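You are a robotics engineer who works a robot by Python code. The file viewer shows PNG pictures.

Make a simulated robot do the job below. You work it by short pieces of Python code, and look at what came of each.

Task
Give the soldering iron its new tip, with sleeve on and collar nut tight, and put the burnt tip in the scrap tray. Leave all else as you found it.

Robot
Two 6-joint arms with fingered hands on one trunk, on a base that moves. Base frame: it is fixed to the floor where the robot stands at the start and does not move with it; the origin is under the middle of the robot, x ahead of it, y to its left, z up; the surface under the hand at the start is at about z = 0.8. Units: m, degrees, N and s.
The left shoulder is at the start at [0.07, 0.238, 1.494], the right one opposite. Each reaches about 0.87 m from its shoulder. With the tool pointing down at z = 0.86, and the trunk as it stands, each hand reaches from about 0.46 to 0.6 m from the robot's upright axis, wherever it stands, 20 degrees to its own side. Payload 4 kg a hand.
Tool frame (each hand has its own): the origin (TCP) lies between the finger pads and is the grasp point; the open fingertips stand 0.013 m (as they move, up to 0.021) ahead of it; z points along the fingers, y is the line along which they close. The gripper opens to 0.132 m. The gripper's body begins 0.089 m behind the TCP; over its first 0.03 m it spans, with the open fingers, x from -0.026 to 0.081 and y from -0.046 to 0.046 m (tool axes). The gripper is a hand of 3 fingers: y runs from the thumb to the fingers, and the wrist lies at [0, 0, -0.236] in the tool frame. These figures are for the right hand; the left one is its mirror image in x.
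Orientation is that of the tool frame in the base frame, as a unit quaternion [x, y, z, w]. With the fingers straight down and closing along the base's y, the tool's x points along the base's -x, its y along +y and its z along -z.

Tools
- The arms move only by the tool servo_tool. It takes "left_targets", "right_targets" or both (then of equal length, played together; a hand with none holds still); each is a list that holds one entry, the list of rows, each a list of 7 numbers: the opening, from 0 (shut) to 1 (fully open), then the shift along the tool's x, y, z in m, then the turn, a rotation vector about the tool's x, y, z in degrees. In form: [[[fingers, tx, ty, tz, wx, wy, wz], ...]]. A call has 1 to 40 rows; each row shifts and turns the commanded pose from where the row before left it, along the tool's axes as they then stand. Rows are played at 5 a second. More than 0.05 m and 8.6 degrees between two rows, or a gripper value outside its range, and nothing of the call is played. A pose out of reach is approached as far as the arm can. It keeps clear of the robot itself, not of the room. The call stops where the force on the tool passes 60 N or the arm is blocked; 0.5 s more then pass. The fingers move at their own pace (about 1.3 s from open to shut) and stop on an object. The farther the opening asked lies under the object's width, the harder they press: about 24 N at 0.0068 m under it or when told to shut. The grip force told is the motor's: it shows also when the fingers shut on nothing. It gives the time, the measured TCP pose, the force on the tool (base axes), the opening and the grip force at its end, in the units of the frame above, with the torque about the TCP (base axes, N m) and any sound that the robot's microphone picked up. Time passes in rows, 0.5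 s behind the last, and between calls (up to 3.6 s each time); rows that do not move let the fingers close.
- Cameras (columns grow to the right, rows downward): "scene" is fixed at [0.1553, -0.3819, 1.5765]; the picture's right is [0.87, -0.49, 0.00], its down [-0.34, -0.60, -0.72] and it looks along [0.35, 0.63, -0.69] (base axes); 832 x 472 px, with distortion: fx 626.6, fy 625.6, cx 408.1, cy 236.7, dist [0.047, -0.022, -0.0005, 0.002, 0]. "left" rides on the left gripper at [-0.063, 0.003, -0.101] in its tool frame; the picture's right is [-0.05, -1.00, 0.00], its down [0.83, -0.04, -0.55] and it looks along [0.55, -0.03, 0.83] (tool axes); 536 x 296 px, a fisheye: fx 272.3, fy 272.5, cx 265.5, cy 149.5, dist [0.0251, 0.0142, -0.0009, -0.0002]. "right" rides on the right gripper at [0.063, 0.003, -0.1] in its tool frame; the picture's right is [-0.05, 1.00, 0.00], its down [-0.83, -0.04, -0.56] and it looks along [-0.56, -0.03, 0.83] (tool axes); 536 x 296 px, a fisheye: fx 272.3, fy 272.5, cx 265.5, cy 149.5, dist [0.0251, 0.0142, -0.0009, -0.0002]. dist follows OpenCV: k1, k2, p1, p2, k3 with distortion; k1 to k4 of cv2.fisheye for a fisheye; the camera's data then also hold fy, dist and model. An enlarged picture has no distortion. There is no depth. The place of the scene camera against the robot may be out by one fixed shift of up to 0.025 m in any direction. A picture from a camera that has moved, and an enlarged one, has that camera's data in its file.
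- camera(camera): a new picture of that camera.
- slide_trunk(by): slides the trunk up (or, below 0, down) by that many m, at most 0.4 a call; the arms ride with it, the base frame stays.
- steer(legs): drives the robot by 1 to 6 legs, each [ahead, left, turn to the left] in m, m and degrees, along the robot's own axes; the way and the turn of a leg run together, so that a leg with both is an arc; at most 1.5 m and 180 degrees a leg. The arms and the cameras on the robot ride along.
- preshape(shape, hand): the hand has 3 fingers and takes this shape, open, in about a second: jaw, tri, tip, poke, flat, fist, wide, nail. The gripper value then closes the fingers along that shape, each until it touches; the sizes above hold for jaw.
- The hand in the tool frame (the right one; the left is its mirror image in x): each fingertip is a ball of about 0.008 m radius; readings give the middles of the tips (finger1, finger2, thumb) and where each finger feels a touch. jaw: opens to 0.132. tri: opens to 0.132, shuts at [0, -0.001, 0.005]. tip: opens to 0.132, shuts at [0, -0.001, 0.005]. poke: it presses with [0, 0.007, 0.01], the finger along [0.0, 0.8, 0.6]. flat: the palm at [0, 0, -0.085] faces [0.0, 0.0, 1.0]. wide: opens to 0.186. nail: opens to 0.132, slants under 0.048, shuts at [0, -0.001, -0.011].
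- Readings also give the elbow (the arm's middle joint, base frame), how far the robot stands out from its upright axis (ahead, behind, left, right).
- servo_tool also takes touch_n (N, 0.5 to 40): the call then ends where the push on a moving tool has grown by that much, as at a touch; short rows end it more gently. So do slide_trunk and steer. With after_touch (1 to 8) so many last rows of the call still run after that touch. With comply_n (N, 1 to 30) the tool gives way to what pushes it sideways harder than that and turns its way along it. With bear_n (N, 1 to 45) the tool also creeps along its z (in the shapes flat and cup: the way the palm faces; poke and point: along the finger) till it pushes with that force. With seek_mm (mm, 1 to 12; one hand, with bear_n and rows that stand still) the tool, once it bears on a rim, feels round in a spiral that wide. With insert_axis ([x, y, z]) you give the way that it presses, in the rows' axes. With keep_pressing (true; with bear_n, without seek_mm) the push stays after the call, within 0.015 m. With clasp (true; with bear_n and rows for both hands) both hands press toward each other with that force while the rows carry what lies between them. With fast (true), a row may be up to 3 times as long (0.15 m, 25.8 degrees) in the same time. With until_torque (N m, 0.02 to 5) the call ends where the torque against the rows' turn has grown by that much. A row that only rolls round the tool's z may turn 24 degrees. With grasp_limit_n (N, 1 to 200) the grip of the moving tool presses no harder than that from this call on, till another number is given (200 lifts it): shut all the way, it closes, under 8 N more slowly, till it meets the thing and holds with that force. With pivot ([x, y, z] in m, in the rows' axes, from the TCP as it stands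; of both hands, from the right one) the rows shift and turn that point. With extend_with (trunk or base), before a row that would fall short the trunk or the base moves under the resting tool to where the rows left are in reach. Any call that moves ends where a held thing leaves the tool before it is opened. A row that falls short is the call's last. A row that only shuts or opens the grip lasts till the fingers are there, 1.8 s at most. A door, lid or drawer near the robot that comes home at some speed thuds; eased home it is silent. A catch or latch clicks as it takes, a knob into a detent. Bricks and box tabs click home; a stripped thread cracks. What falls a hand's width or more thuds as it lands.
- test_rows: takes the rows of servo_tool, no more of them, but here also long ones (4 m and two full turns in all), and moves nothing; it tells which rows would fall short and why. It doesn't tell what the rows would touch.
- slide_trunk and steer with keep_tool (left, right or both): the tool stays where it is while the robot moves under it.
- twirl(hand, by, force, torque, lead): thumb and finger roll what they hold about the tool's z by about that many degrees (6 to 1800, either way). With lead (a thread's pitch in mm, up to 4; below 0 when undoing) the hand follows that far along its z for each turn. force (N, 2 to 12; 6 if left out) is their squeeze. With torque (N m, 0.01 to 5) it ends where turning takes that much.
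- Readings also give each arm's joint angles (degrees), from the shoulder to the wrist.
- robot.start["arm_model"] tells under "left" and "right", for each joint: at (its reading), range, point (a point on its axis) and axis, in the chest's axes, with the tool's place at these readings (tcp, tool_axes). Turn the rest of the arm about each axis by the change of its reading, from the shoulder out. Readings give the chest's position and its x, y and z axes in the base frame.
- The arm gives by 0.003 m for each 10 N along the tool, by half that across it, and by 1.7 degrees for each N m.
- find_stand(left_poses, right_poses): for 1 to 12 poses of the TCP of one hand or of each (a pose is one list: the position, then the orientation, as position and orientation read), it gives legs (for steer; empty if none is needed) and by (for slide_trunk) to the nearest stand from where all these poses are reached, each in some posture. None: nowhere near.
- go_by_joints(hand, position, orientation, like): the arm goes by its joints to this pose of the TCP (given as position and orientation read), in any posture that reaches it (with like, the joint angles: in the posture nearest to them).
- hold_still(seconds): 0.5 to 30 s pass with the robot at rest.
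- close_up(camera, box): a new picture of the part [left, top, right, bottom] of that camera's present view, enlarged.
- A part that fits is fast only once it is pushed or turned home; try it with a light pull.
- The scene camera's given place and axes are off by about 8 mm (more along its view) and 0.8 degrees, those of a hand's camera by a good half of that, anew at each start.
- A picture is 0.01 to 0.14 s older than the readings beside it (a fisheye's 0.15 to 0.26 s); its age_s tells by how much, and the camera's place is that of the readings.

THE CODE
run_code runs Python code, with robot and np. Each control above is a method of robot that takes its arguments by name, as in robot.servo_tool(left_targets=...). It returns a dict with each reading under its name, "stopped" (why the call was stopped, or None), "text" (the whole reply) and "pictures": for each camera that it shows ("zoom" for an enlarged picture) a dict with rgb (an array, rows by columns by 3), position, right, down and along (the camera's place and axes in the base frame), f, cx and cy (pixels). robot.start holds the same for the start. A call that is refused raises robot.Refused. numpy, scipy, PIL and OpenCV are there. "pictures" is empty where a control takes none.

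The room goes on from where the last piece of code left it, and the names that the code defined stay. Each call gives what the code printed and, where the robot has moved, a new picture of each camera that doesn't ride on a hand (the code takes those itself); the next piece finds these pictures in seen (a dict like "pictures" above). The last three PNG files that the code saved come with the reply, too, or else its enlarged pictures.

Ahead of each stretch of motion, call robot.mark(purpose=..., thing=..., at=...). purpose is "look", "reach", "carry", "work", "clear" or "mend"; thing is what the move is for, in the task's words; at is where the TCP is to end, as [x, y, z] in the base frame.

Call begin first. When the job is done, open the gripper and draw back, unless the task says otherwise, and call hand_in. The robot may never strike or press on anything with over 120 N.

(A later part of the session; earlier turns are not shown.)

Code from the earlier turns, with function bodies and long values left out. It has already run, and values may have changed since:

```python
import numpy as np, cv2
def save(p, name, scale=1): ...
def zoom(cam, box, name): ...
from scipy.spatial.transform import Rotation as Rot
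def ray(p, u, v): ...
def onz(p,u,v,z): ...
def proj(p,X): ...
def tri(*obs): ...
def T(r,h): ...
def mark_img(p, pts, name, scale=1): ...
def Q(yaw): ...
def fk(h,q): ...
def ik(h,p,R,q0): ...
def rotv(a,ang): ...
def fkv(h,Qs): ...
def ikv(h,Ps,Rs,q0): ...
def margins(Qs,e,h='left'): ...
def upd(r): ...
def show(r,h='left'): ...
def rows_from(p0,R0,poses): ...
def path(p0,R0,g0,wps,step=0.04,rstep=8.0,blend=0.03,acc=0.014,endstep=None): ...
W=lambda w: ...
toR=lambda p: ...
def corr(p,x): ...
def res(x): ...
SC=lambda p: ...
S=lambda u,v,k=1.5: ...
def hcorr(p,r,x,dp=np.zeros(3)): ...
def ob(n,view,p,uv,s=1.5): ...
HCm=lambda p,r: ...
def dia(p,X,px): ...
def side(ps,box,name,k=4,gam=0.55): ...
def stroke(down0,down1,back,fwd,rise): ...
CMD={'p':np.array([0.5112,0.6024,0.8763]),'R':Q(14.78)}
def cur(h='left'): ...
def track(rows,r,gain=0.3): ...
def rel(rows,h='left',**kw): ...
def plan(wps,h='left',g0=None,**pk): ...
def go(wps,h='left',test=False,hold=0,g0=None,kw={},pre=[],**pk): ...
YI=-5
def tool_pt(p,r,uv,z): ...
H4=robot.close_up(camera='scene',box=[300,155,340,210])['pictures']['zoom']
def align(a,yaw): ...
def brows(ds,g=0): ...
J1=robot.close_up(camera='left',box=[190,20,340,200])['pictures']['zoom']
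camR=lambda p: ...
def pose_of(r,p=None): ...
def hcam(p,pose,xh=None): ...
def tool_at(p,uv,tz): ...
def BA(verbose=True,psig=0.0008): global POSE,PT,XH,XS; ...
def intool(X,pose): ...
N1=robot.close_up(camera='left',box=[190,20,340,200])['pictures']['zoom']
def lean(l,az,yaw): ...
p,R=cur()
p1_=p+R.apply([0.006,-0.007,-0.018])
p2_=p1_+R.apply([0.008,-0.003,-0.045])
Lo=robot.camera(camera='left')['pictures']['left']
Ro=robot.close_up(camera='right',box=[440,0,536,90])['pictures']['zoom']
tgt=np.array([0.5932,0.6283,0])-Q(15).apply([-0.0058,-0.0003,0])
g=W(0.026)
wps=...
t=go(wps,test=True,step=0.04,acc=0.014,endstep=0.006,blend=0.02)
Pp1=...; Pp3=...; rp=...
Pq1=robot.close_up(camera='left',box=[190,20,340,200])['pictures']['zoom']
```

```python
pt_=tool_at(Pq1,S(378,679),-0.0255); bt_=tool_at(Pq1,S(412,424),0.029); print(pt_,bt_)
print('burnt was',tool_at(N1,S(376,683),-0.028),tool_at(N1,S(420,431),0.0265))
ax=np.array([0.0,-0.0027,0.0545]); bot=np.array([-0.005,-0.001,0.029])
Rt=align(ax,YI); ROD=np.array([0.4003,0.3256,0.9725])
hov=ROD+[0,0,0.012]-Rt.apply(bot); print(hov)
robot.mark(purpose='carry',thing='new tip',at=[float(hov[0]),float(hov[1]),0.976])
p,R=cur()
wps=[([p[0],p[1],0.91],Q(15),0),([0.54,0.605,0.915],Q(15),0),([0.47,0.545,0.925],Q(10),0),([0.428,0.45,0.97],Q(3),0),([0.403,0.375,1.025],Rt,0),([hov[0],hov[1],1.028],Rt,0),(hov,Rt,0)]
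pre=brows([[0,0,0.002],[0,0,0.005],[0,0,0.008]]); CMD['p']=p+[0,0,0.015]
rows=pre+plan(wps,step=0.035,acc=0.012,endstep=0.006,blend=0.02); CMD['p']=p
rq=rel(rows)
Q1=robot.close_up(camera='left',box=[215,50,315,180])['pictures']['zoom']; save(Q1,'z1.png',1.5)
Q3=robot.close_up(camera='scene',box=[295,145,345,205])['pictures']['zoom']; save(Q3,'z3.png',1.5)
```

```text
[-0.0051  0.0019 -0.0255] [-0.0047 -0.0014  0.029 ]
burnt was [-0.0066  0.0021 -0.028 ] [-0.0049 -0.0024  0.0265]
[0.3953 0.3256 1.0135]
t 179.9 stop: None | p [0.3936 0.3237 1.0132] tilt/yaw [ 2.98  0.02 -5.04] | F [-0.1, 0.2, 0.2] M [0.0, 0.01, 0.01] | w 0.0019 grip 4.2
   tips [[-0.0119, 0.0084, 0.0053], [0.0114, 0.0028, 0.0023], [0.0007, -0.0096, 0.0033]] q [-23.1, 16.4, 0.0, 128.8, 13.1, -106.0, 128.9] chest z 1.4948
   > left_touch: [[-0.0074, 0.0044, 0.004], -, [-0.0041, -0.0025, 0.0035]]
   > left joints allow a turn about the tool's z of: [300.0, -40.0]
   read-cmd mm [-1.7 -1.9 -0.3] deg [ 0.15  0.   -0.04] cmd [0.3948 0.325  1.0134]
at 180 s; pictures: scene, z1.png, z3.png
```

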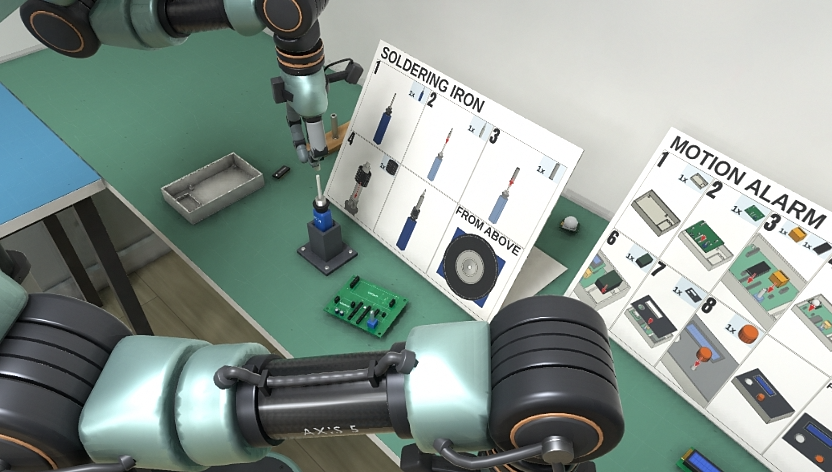

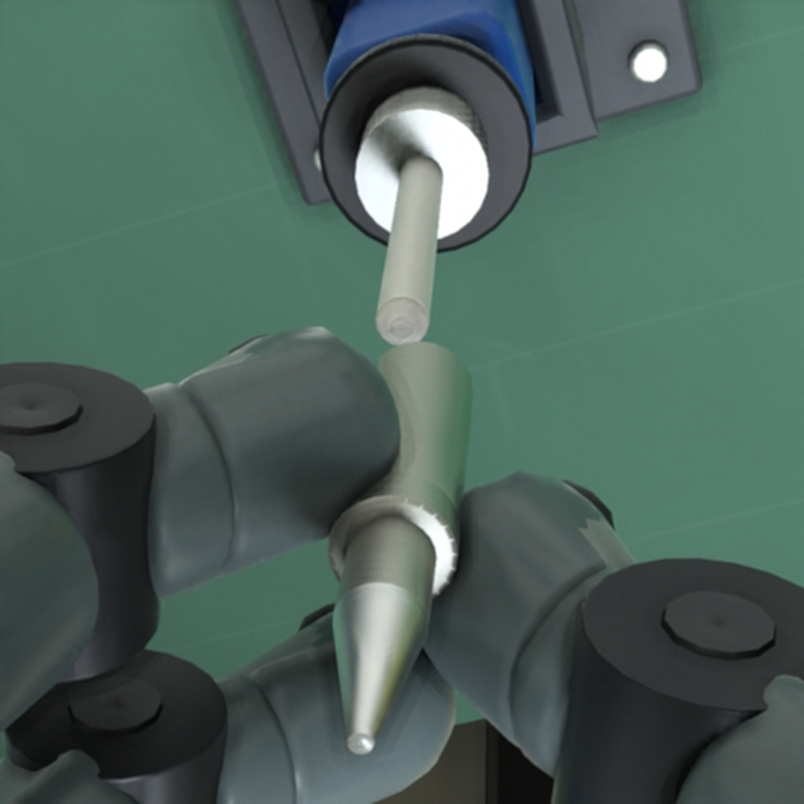

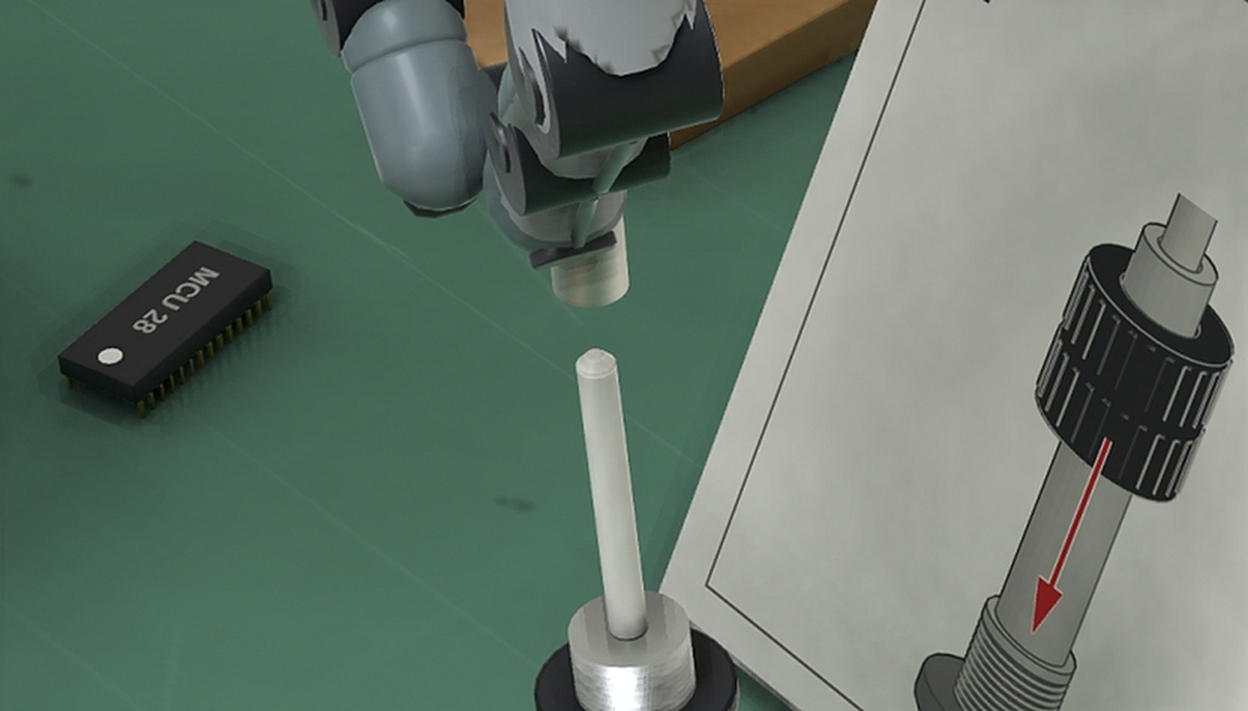

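```python
po=pose_of(rq,Q1); c1=hcam(Q1,po); c3=SC(Q3)
bt,e1=tri((c1,*S(421,390)),(c3,*S(590.5,281))); rd_,e2=tri((c1,*S(403,320)),(c3,*S(596,366))); sd,e3=tri((c1,*S(422,175)),(c3,*S(628,629)))
print(bt,e1,rd_,e2,sd,e3)
axr=(rd_-sd)/np.linalg.norm(rd_-sd); print('rod axis',axr)
print('mouth off rod',(bt-rd_)-axr*((bt-rd_)@axr),'gap',(bt-rd_)@axr)
btt=intool(bt,po); print('bottom in tool',btt)
ptt=tool_at(Q1,S(361,743),btt[2]-0.0545); sht=tool_at(Q1,S(394,555),btt[2]-0.030); print(ptt,sht)
a_=(btt-ptt)/np.linalg.norm(btt-ptt); print('tip axis in base',po[1].apply(a_))
print('radius px',0.00475*c1['f']*1.5/((bt-c1['position'])@c1['along']))
```

```text
[0.3996 0.3227 0.9867] [np.float64(2.5586730208549617e-05), np.float64(2.558673020859896e-05)] [0.3998 0.3252 0.9713] [np.float64(3.408118654007931e-05), np.float64(3.408118654014126e-05)] [0.3998 0.3253 0.9271] [np.float64(6.0363150561577194e-05), np.float64(6.036315056148285e-05)]
rod axis [ 0.0005 -0.0026  1.    ]
mouth off rod [-0.0002 -0.0024 -0.    ] gap 0.015409034606283912
bottom in tool [-0.0056 -0.0018  0.0259]
[-0.008   0.0024 -0.0286] [-0.0065  0.0005 -0.0041]
tip axis in base [-0.047  -0.02   -0.9987]
radius px 53.40074881888889
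at 180 s; pictures: none, as the robot has not moved
```

```python
def fix(mouth_tool,shift,axis_base,n=3,g=0):
    """rows that move the held mouth by shift (base) and turn the held axis to straight down, about the mouth"""
    p,R=cur(); a=np.array(axis_base,float); a/=np.linalg.norm(a); v=np.cross(a,[0,0,-1]); m=p+R.apply(mouth_tool); poses=[]
    for k in range(1,n+1):
        f=k/n; fl_=min(1,f*1.5); Rk=Rot.from_rotvec(v*fl_)*R
        poses.append((m+np.array(shift)*[fl_,fl_,f]-Rk.apply(mouth_tool),Rk,g))
    return rows_from(p,R,poses)
rs_=rel(fix(btt,[0.0002,0.0024,-0.010],[-0.032,-0.02,-1]))
S1=robot.close_up(camera='left',box=[215,50,315,180])['pictures']['zoom']; save(S1,'z1.png',1.5)
S3=robot.close_up(camera='scene',box=[295,145,345,205])['pictures']['zoom']; save(S3,'z3.png',1.5)
```

```text
t 181.0 stop: None | p [0.3945 0.327  1.0028] tilt/yaw [ 4.08 -1.43 -4.87] | F [0.9, -0.1, -0.3] M [0.01, -0.02, 0.02] | w 0.0018 grip 4.8
   tips [[-0.0122, 0.0081, 0.0046], [0.0114, 0.0028, 0.0023], [0.0003, -0.0094, 0.0041]] q [-24.3, 13.9, 0.0, 128.0, 8.6, -103.9, 126.8] chest z 1.4948
   > left_touch: [[-0.008, 0.0038, 0.0042], -, [-0.0039, -0.0042, 0.0024]]
   > left joints allow a turn about the tool's z of: [290.0, -40.0]
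   read-cmd mm [ 0.4  0.1 -0.4] deg [-0.08  0.29  0.16] cmd [0.3943 0.3269 1.0031]
at 181 s; pictures: scene, z1.png, z3.png
```

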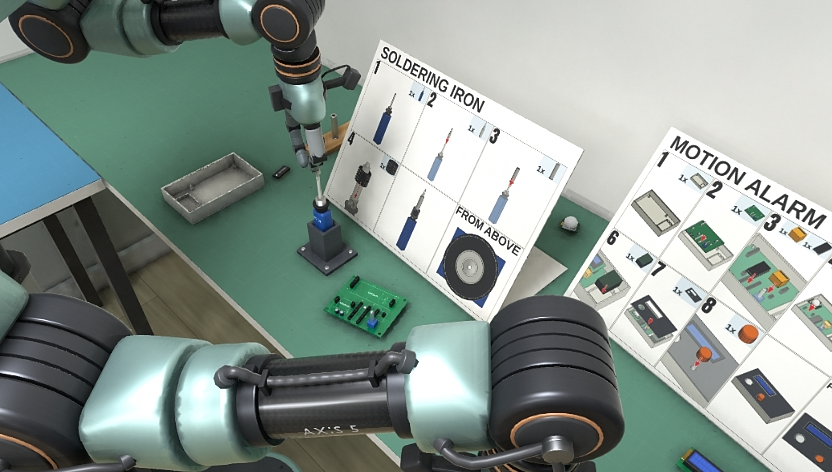

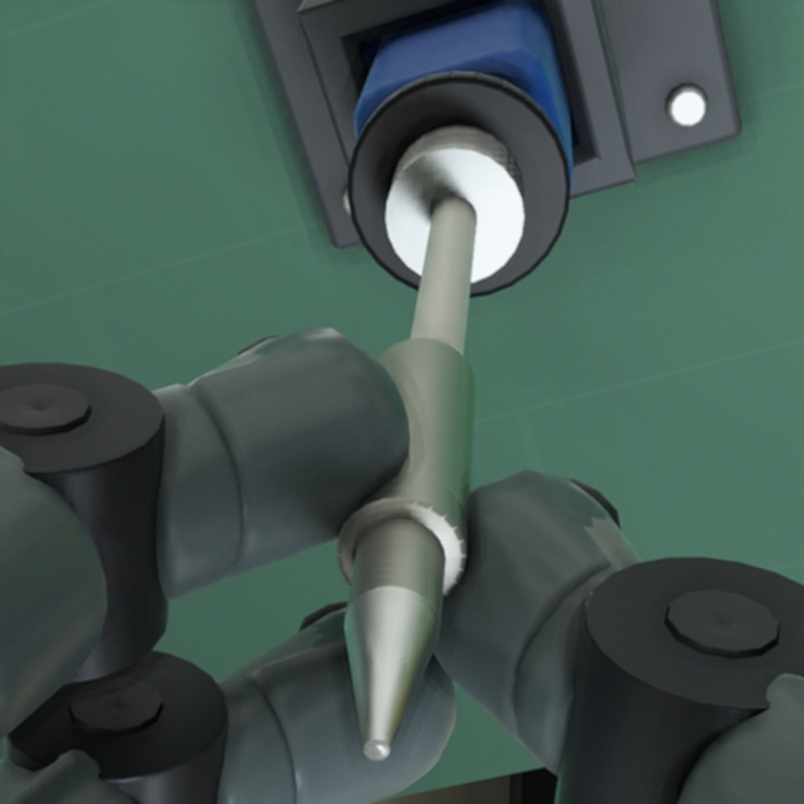

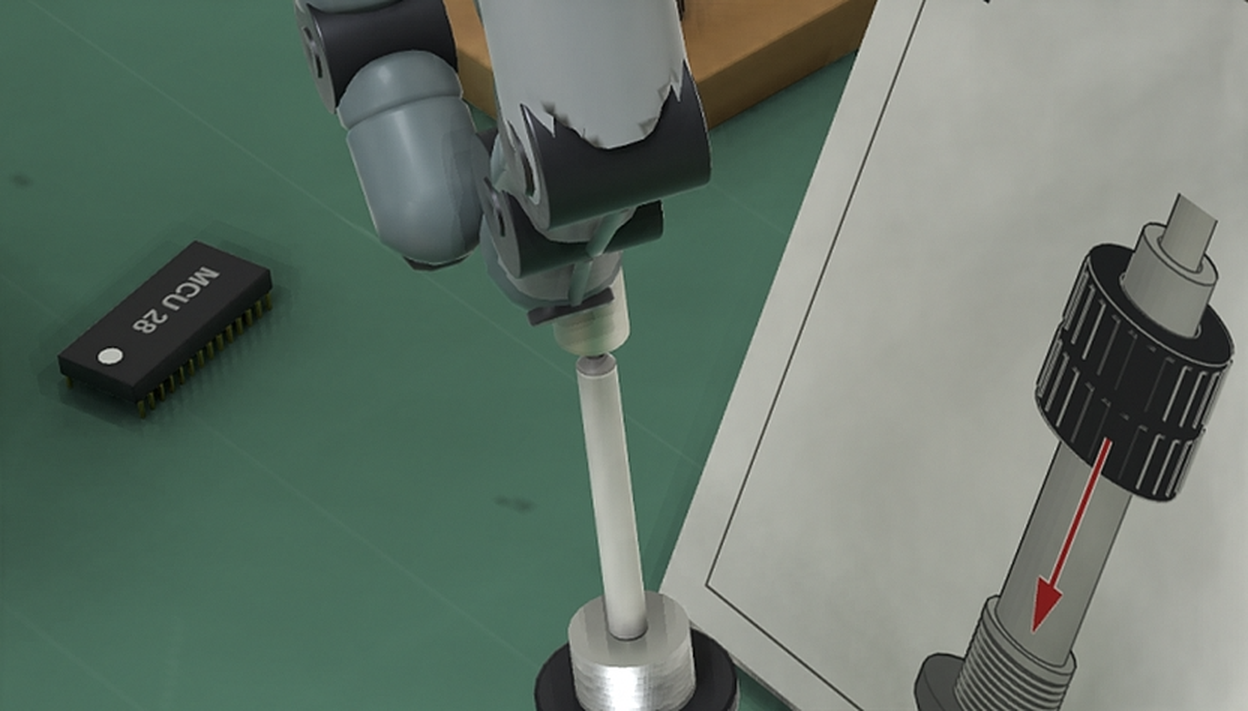

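```python
z0=CMD['p'][2]
rows=brows([[-0.0003,-0.0008,-0.001]]+[[0,0,-0.002]]*4+[[0,0,-0.003]]*6+[[0,0,-0.0015]]*5)
rt=rel(rows,touch_n=2.2); print('went',z0-rt['left_position'][2])
T1=robot.close_up(camera='left',box=[215,50,315,180])['pictures']['zoom']; save(T1,'z1.png',1.5)
T3=robot.close_up(camera='scene',box=[295,155,345,215])['pictures']['zoom']; save(T3,'z3.png',1.5)
```

```text
t 184.6 stop: stopped in row 16 (left hand): the force on the tool changed by as much as was asked; the commanded pose now lies on the row's line, as far along as the tool got | p [0.396  0.3255 0.9726] tilt/yaw [ 4.19 -1.43 -4.87] | F [-0.7, 0.4, 0.6] M [0.02, 0.01, -0.04] | w 0.0018 grip 5.0
   tips [[-0.0122, 0.0081, 0.0046], [0.0114, 0.0028, 0.0023], [0.0003, -0.0094, 0.0041]] q [-24.6, 11.8, 0.0, 122.9, 6.5, -98.7, 124.9] chest z 1.4948
   > left_touch: [[-0.0088, 0.0034, 0.0043], -, [-0.0043, -0.0037, 0.0029]]
   > left joints allow a turn about the tool's z of: [290.0, -40.0]
   > stopped in row 16 (left hand): the force on the tool changed by as much as was asked; the commanded pose now lies on the row's line, as far along as the tool got
   read-cmd mm [ 2.  -0.6  4. ] deg [0.06 0.2  0.11] cmd [0.3946 0.3259 0.9726]
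went 0.03051124672396066
at 185 s; pictures: scene, z1.png, z3.png
```

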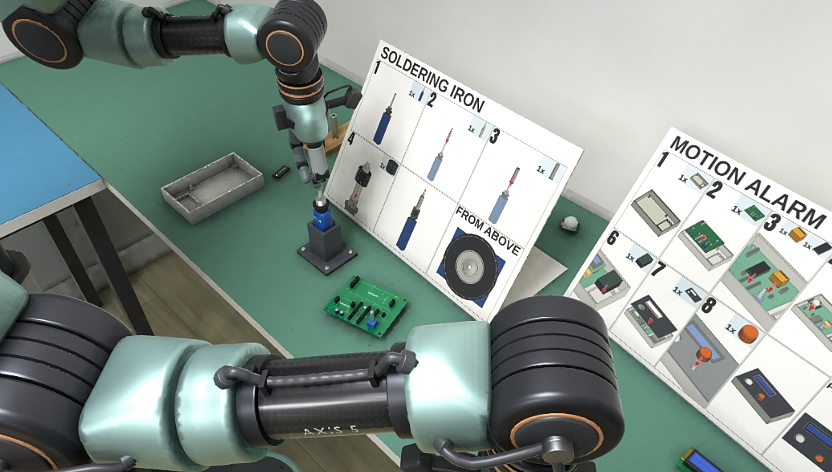

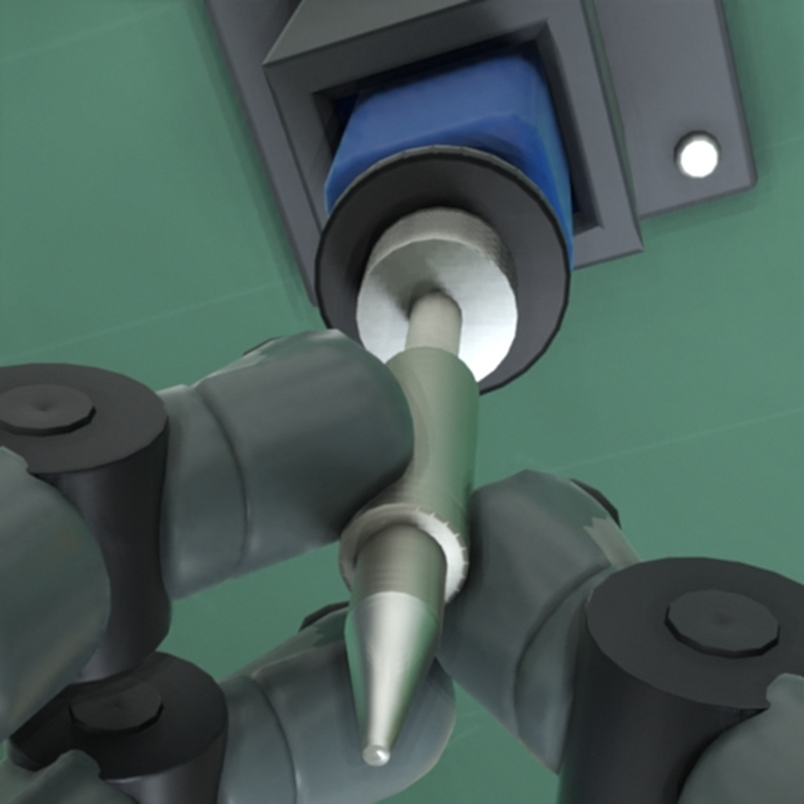

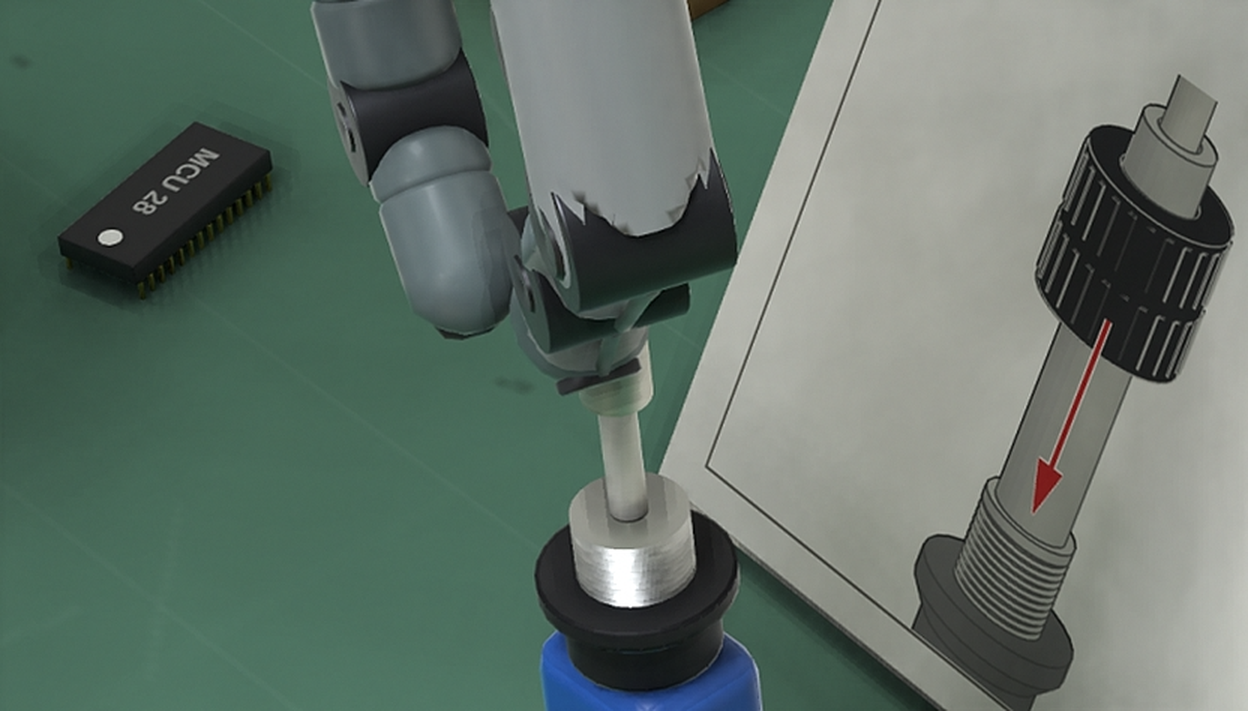

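```python
X=onz(hcam(Pp1,pose_of(rp,Pp1)),*S(378,700),0.8135); print('sleeve flange',X, tri((hcam(Pp1,pose_of(rp,Pp1)),*S(378,700)),(SC(Pp3),*S(577,470))))
robot.mark(purpose='clear',thing='new tip',at=[float(CMD['p'][0]),float(CMD['p'][1]),1.03])
g=W(0.026)
rel([[g,0,0,0,0,0,0]])
Rg=align([0,-0.07,1],15); tgt=np.array([0.5503,0.6160,0.847])-Rg.apply([0.0003,0.002,0.005])
robot.mark(purpose='reach',thing='sleeve',at=[float(x) for x in tgt])
p,R=cur()
wps=[([p[0]+0.002,p[1],1.03],Q(YI),g),([0.406,0.375,1.025],Q(YI),g),([0.428,0.45,0.96],Q(3),g),([0.47,0.545,0.92],Q(10),g),([tgt[0],tgt[1],0.905],Rg,g),(tgt,Rg,g)]
ru=go(wps,step=0.035,acc=0.012,endstep=0.006,blend=0.02)
U1=robot.close_up(camera='left',box=[190,20,340,200])['pictures']['zoom']; save(U1,'z1.png',1.5)
U3=robot.close_up(camera='scene',box=[305,105,365,160])['pictures']['zoom']; save(U3,'z2.png',1.5)
U4=robot.close_up(camera='scene',box=[300,155,340,210])['pictures']['zoom']; side([H4,U4],[250,0,600,474],'z3.png',2,0.7)
```

```text
sleeve flange [0.5484 0.6169 0.8135] (array([0.5492, 0.6169, 0.8142]), [np.float64(0.0002573085260880454), np.float64(0.0002573085260879793)])
t 185.8 stop: None | p [0.396  0.3256 0.9724] tilt/yaw [ 4.19 -1.43 -4.87] | F [-0.3, -0.1, 0.3] M [0.0, 0.0, 0.01] | w 0.0261 grip 0.0
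   tips [[-0.0119, 0.0204, 0.0052], [0.0124, 0.0201, 0.0051], [-0.0002, -0.0221, 0.0037]] q [-24.6, 11.8, 0.0, 122.8, 6.4, -98.7, 124.9] chest z 1.4948
   > left joints allow a turn about the tool's z of: [290.0, -40.0]
   read-cmd mm [ 1.4 -0.3 -0.2] deg [0.04 0.14 0.08] cmd [0.395  0.3258 0.9725]
t 189.9 stop: None | p [0.551  0.6139 0.852 ] tilt/yaw [ 4.01 -0.29 14.71] | F [0.2, 0.3, -0.5] M [-0.01, 0.02, -0.02] | w 0.0266 grip 0.1
   tips [[-0.0119, 0.0204, 0.0052], [0.0124, 0.0201, 0.0051], [-0.0002, -0.0221, 0.0037]] q [-15.3, 47.2, 0.0, 60.5, 53.6, -57.8, 115.5] chest z 1.4942
   > left joints allow a turn about the tool's z of: [280.0, -50.0]
   read-cmd mm [-0.2  0.1  0.2] deg [ 0.08 -0.28 -0.29] cmd [0.5511 0.6138 0.8519]
at 190 s; pictures: scene, z1.png, z2.png, z3.png
```

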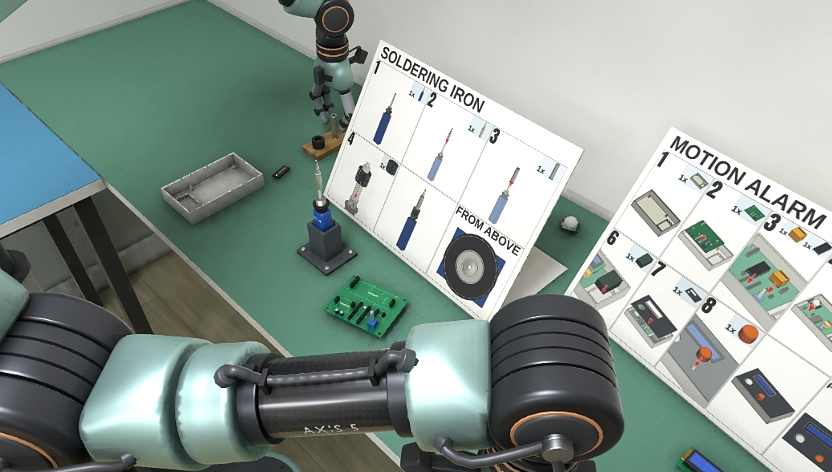

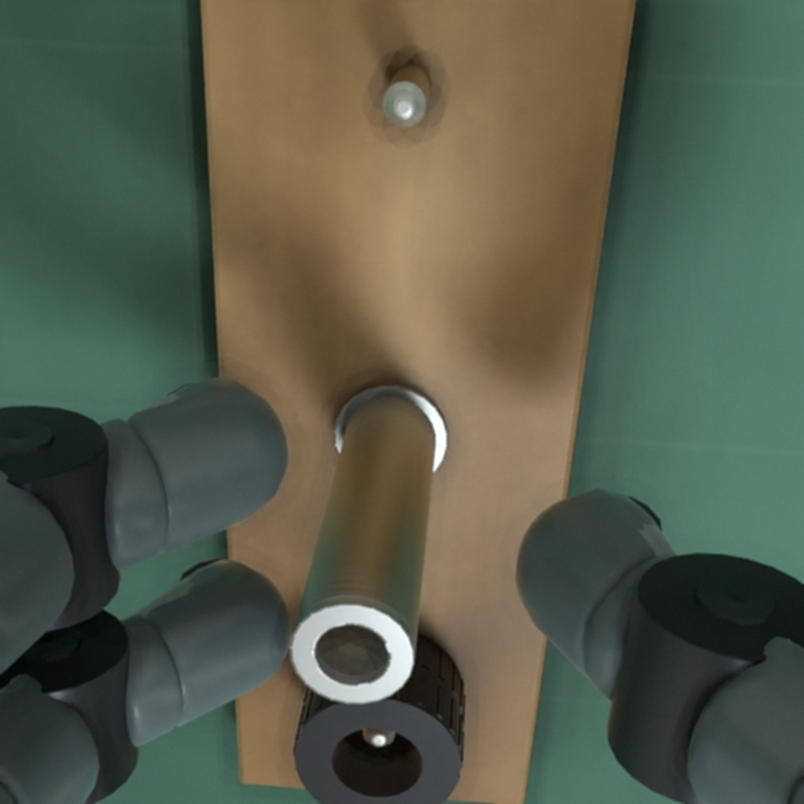

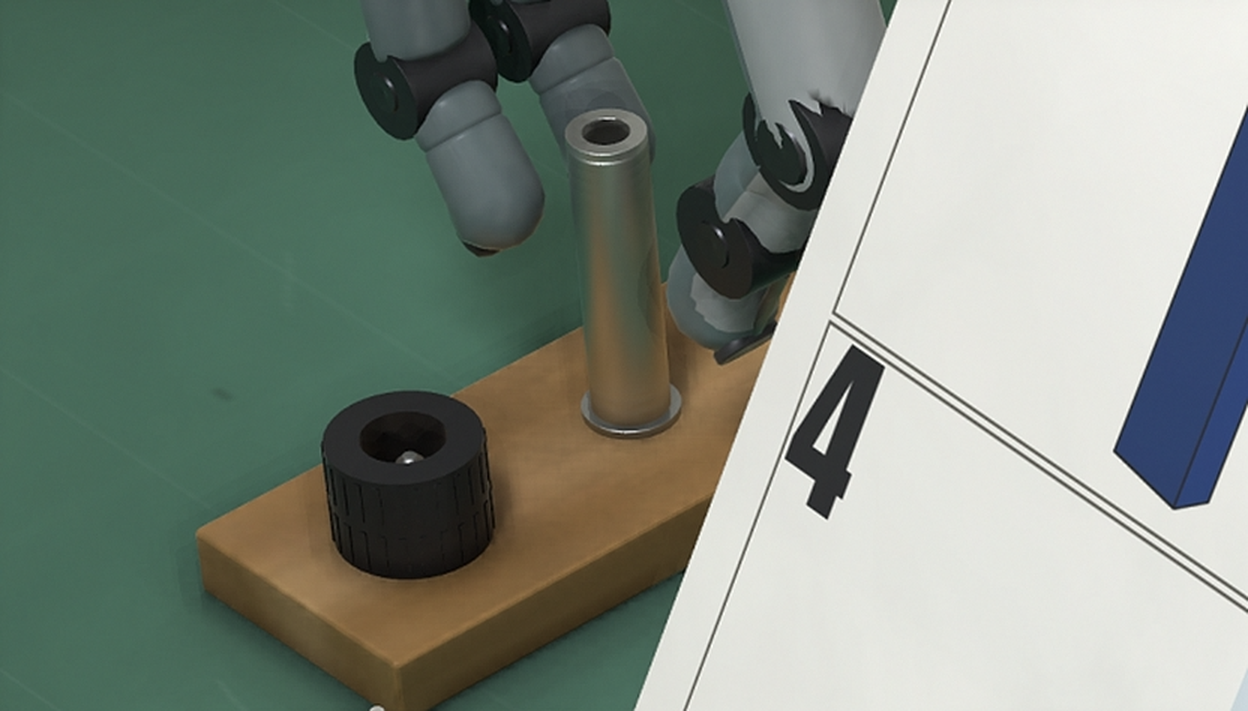

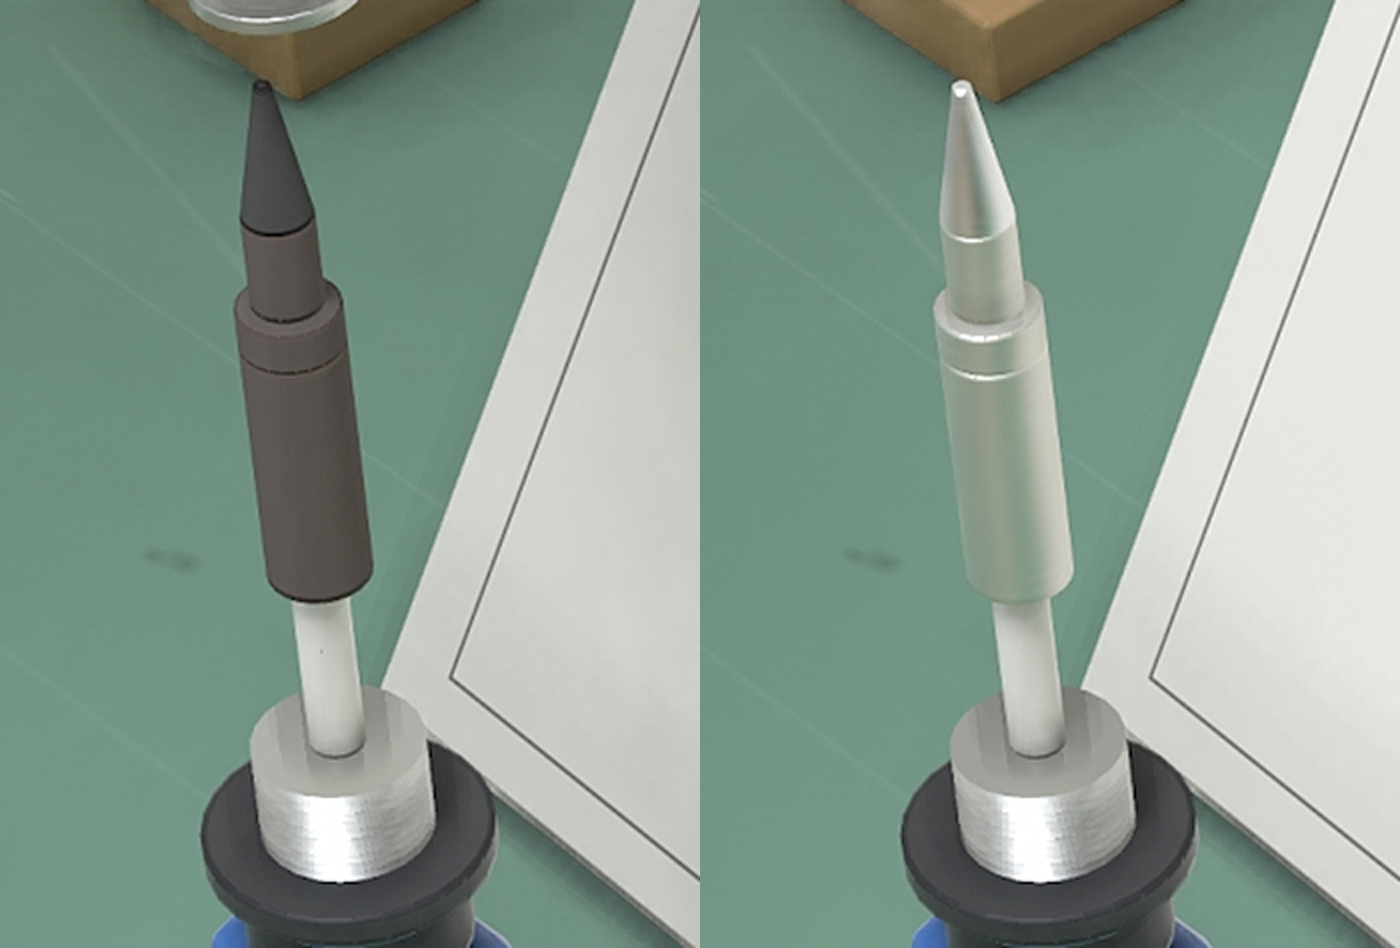

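```python
tp=tool_at(U1,S(353,652),-0.0115); fl=tool_at(U1,S(391,438),0.0385); mid=tp+(fl-tp)*(0.0165/0.05); print(tp,fl,mid)
print('held before',tool_at(J1,S(352,641),-0.0122),tool_at(J1,S(391,420),0.038))
rv=rel([[W(0.018),mid[0]-0.0004,0.0003,0,0,0,0],[0,0,0,0,0,0,0],[0,0,0,0,0,0,0]],grasp_limit_n=4)
V1=robot.close_up(camera='left',box=[190,20,340,200])['pictures']['zoom']; save(V1,'z1.png',1.5)
```

```text
[ 0.0025  0.0044 -0.0115] [0.0021 0.0011 0.0385] [0.0024 0.0033 0.005 ]
held before [ 0.0006  0.0046 -0.0122] [-0.0009  0.0012  0.038 ]
t 191.7 stop: None | p [0.5493 0.6145 0.8512] tilt/yaw [ 4.01 -0.29 14.71] | F [0.9, 0.6, 0.0] M [0.01, 0.0, 0.02] | w 0.0005 grip 2.8
   tips [[-0.0121, 0.0044, 0.0043], [0.0123, 0.0087, 0.0056], [0.0002, -0.009, 0.004]] q [-15.6, 47.2, 0.0, 60.9, 53.6, -57.7, 115.8] chest z 1.4941
   > left_touch: [[-0.0057, 0.0045, 0.0048], [0.0059, 0.006, 0.0046], [0.0012, -0.0028, 0.0034]]
   > left joints allow a turn about the tool's z of: [280.0, -50.0]
   read-cmd mm [ 0.2  0.9 -0.7] deg [ 0.05 -0.19 -0.2 ] cmd [0.5492 0.6139 0.8517]
at 192 s; pictures: scene, z1.png
```

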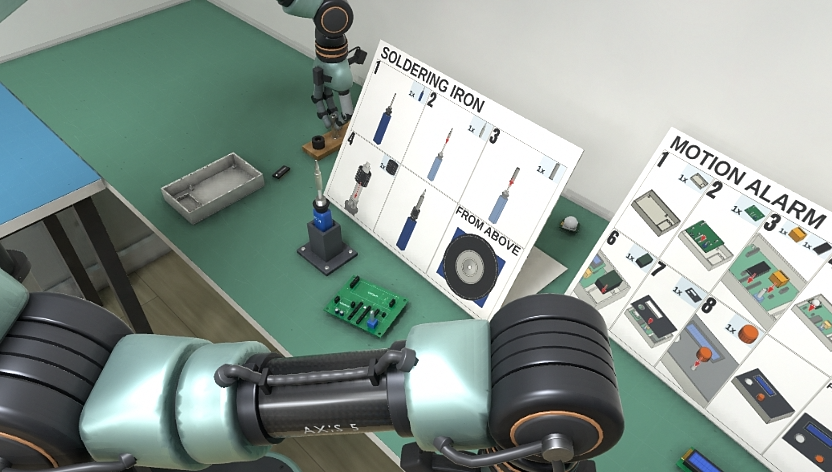

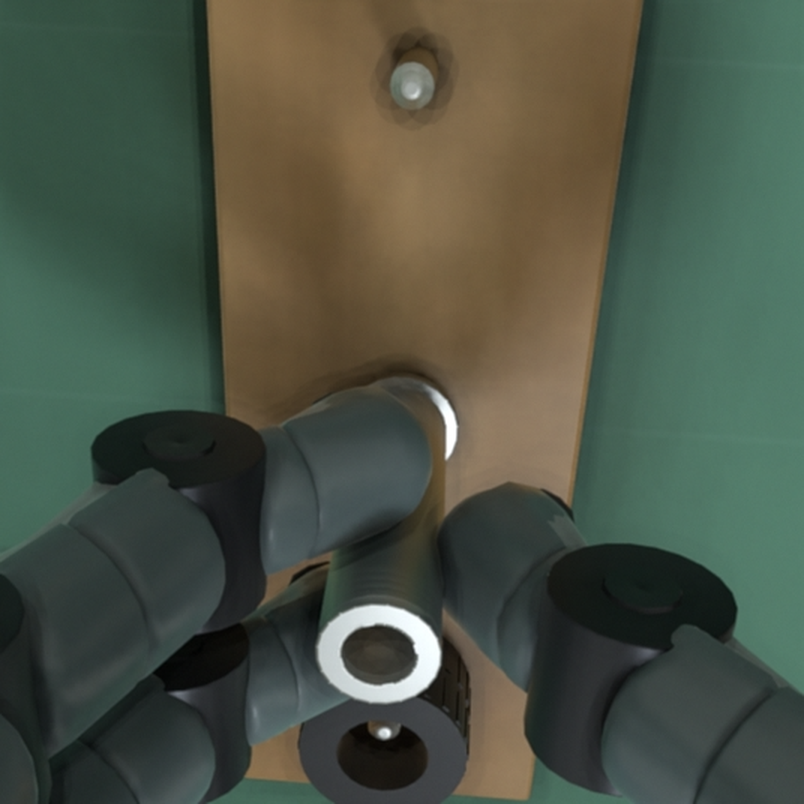

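```python
robot.mark(purpose='carry',thing='sleeve',at=[0.4003,0.3235,0.966])
rw=rel(brows([[0,0,0.002],[0,0,0.004],[0,0,0.004]]))
W1=robot.close_up(camera='left',box=[190,20,340,200])['pictures']['zoom']; save(W1,'z1.png',1.5)
W3=robot.close_up(camera='scene',box=[305,105,365,160])['pictures']['zoom']; save(W3,'z2.png',1.5)
```

```text
t 192.9 stop: None | p [0.5482 0.6149 0.86  ] tilt/yaw [ 4.01 -0.29 14.71] | F [-0.6, -0.5, 0.1] M [-0.01, 0.02, 0.03] | w 0.0003 grip 3.5
   tips [[-0.0121, 0.0044, 0.0043], [0.0128, 0.0095, 0.0058], [0.0002, -0.009, 0.004]] q [-17.6, 48.8, 0.0, 63.6, 54.8, -58.0, 117.5] chest z 1.4942
   > left_touch: [[-0.0049, 0.0038, 0.0057], [0.0065, 0.006, 0.0051], [0.0017, -0.0036, 0.0047]]
   > left joints allow a turn about the tool's z of: [290.0, -50.0]
   read-cmd mm [-1.   1.  -1.7] deg [ 0.04 -0.14 -0.14] cmd [0.5489 0.6142 0.8612]
at 193 s; pictures: scene, z1.png, z2.png
```

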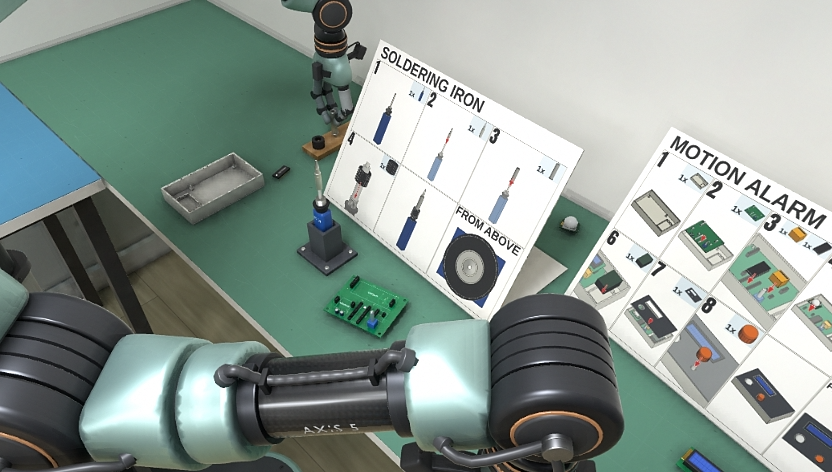

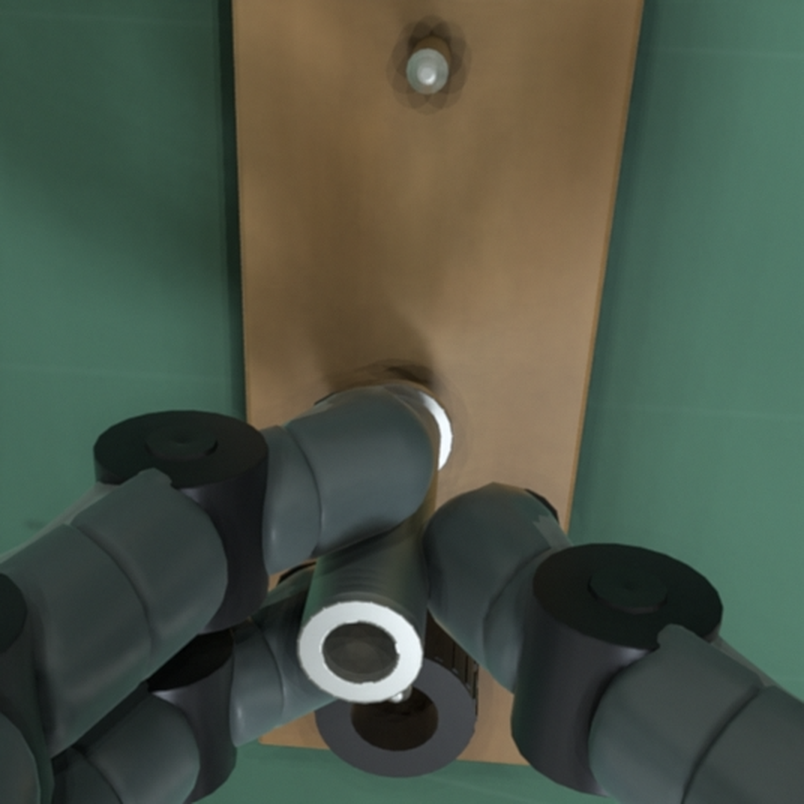

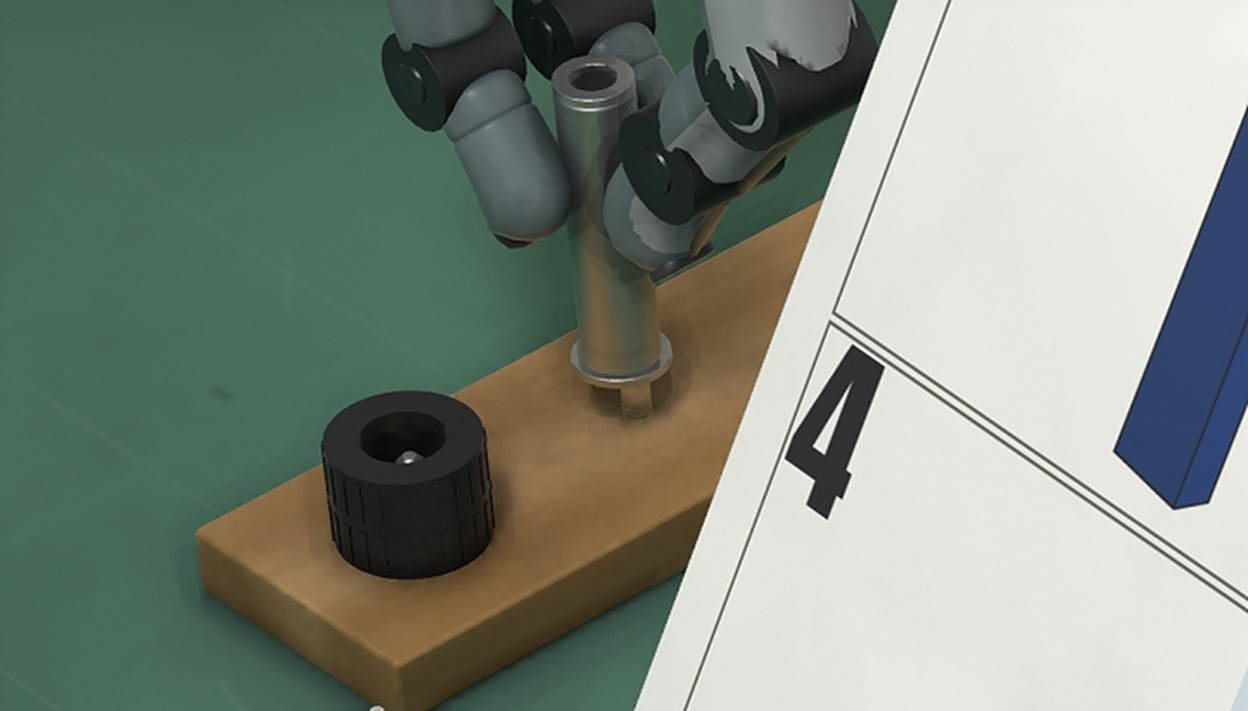

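```python
tp=tool_at(W1,S(361,651),-0.0115); fl=tool_at(W1,S(397,432),0.0385); print(tp,fl)
ax=fl-tp; mouth=fl+ax/0.05*0.0007
Rt=align(ax,YI); PTN=np.array([0.4006,0.3256,1.0006])
hov=PTN+[0,0,0.008]-Rt.apply(mouth); print(hov)
p,R=cur()
wps=[([p[0],p[1],0.90],R,0),([0.47,0.545,0.925],align(ax,10),0),([0.428,0.45,0.975],align(ax,3),0),([0.406,0.375,1.052],Rt,0),([hov[0],hov[1],1.054],Rt,0),(hov,Rt,0)]
t=go(wps,test=True,step=0.035,acc=0.008,endstep=0.006,blend=0.02)
if 'every row is in reach' in t['text']:
    rx=go(wps,step=0.035,acc=0.008,endstep=0.006,blend=0.02)
    X1=robot.close_up(camera='left',box=[215,50,315,180])['pictures']['zoom']; save(X1,'z1.png',1.5)
    X3=robot.close_up(camera='scene',box=[292,130,342,195])['pictures']['zoom']; save(X3,'z3.png',1.5)
```

```text
[ 0.0023  0.0036 -0.0115] [0.0011 0.0003 0.0385]
[0.4024 0.3226 1.0477]
17 every row is in reach
left fingertips at the last pose, as now bent (base frame): [[0.415, 0.327, 1.044], [0.392, 0.333, 1.043], [0.402, 0.313, 1.044]]
t 196.8 stop: None | p [0.4026 0.3217 1.0485] tilt/yaw [ 3.73  1.42 -4.77] | F [0.6, 0.3, -0.2] M [-0.04, -0.03, -0.02] | w 0.0 grip 3.9
   tips [[-0.0121, 0.0044, 0.0043], [0.0128, 0.0095, 0.0058], [0.0002, -0.009, 0.004]] q [-18.7, 19.5, 0.0, 131.8, 17.8, -114.4, 132.1] chest z 1.4938
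   > left_touch: [[-0.005, 0.003, 0.0047], [0.0057, 0.0061, 0.0054], [0.002, -0.003, 0.0051]]
   > left joints allow a turn about the tool's z of: [300.0, -40.0]
   read-cmd mm [ 0.2 -0.9  0.8] deg [-0.11  0.04  0.18] cmd [0.4025 0.3223 1.0479]
at 197 s; pictures: scene, z1.png, z3.png
```

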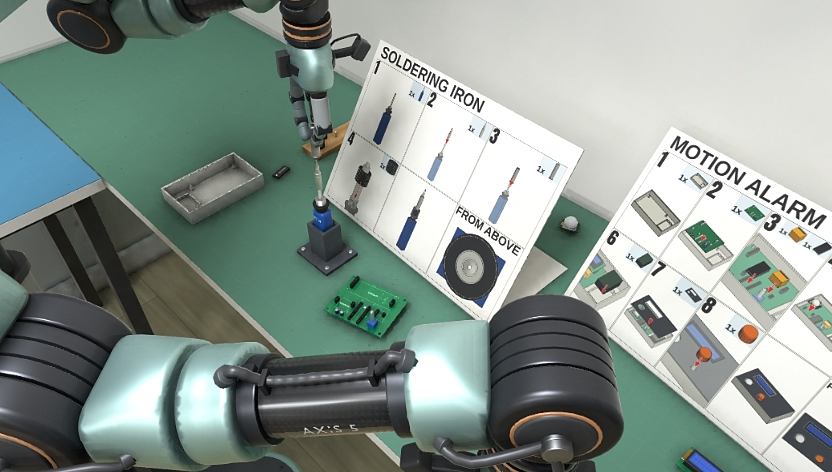

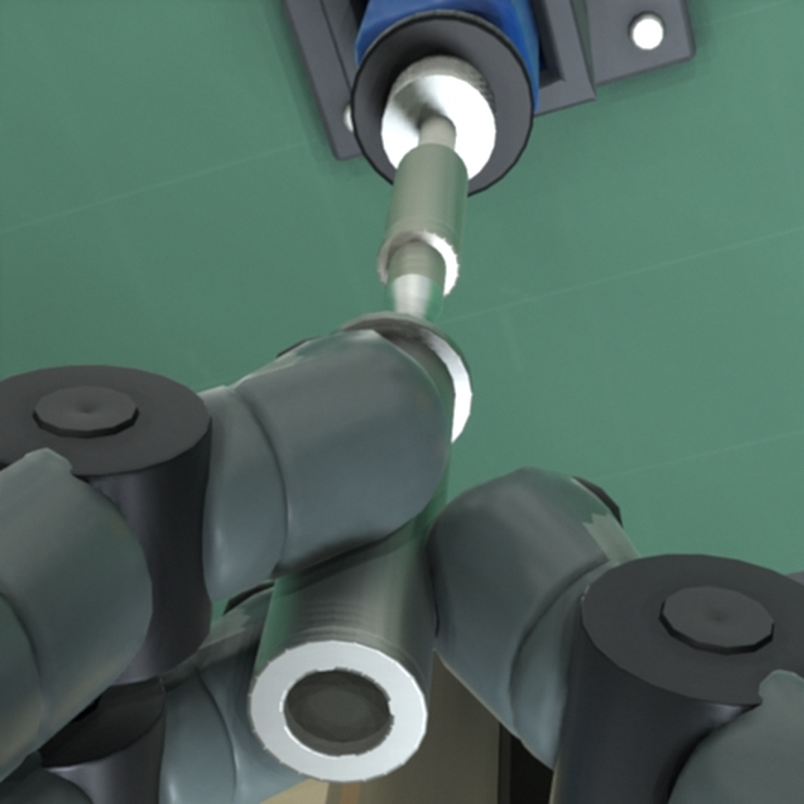

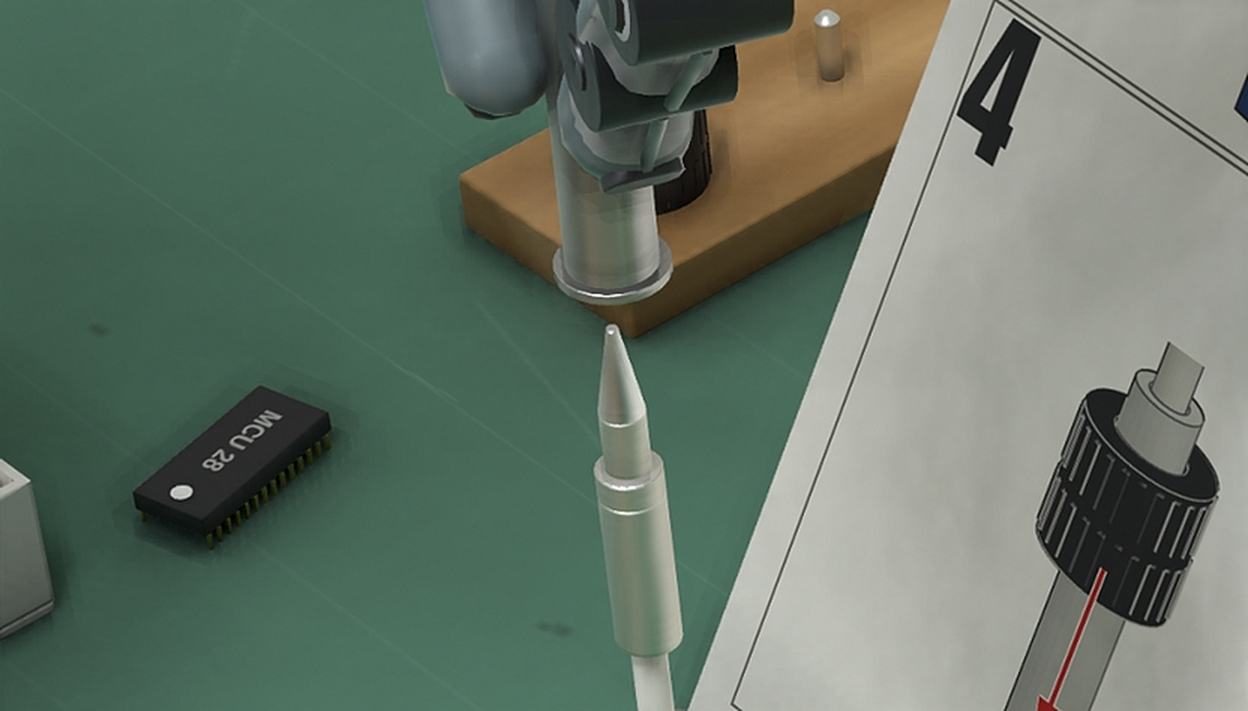

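```python
po=pose_of(rx,X1); c1=hcam(X1,po); c3=SC(X3)
fl,e1=tri((c1,*S(393,390)),(c3,*S(613,265))); sh,e2=tri((c1,*S(418,269)),(c3,*S(629,471)))
sd=onz(c1,*S(438,133),0.9270)
print(fl,e1,sh,e2,sd)
print('radius px',0.0079*c1['f']*1.5/((fl-c1['position'])@c1['along']))
flt=intool(fl,po); tpt=tool_at(X1,S(339,711),flt[2]-0.0505); print(flt,tpt)
a_=(flt-tpt)/np.linalg.norm(flt-tpt); print('sleeve axis in base',po[1].apply(a_))
print('mouth off',fl-sh)
print('vertical slope in X3',np.diff([proj(c3,fl),proj(c3,fl+[0,0,0.03])],axis=0),'sleeve left edge',(548-563)/(100-260))
```

```text
[0.4017 0.3254 1.0107] [np.float64(0.00017481023224457997), np.float64(0.0001748102322446365)] [0.4001 0.325  0.9766] [np.float64(6.241794652791712e-05), np.float64(6.241794652803334e-05)] [0.3999 0.3252 0.927 ]
radius px 81.63449426565622
[0.0001 0.0006 0.0374] [ 0.0012  0.0039 -0.0131]
sleeve axis in base [-0.0045 -0.0009 -1.    ]
mouth off [0.0016 0.0004 0.0341]
vertical slope in X3 [[ -15.1212 -123.4477]] sleeve left edge 0.09375
at 197 s; pictures: none, as the robot has not moved
```

```python
ry=rel(brows([[-0.001,-0.0004,-0.004],[-0.0005,-0.0002,-0.008],[0,0,-0.009],[0,0,-0.005],[0,0,-0.002]]))
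Y1=robot.close_up(camera='left',box=[215,50,315,180])['pictures']['zoom']; save(Y1,'z1.png',1.5)
Y3=robot.close_up(camera='scene',box=[300,155,340,205])['pictures']['zoom']; save(Y3,'z3.png',1.5)
```

```text
t 198.2 stop: None | p [0.3996 0.3218 1.0208] tilt/yaw [ 3.84  1.43 -5.  ] | F [0.5, -0.9, -0.8] M [0.0, 0.0, 0.01] | w 0.0 grip 3.6
   tips [[-0.0121, 0.0044, 0.0043], [0.0128, 0.0095, 0.0058], [0.0002, -0.009, 0.004]] q [-20.2, 16.7, 0.0, 128.1, 14.1, -109.8, 129.0] chest z 1.4938
   > left_touch: [[-0.0049, 0.0047, 0.0053], [0.0061, 0.0059, 0.0049], [0.0021, -0.0034, 0.0047]]
   > left joints allow a turn about the tool's z of: [300.0, -40.0]
   read-cmd mm [-1.4  0.1  0.9] deg [ 0.03  0.03 -0.1 ] cmd [0.4006 0.3217 1.0202]
at 198 s; pictures: scene, z1.png, z3.png
```

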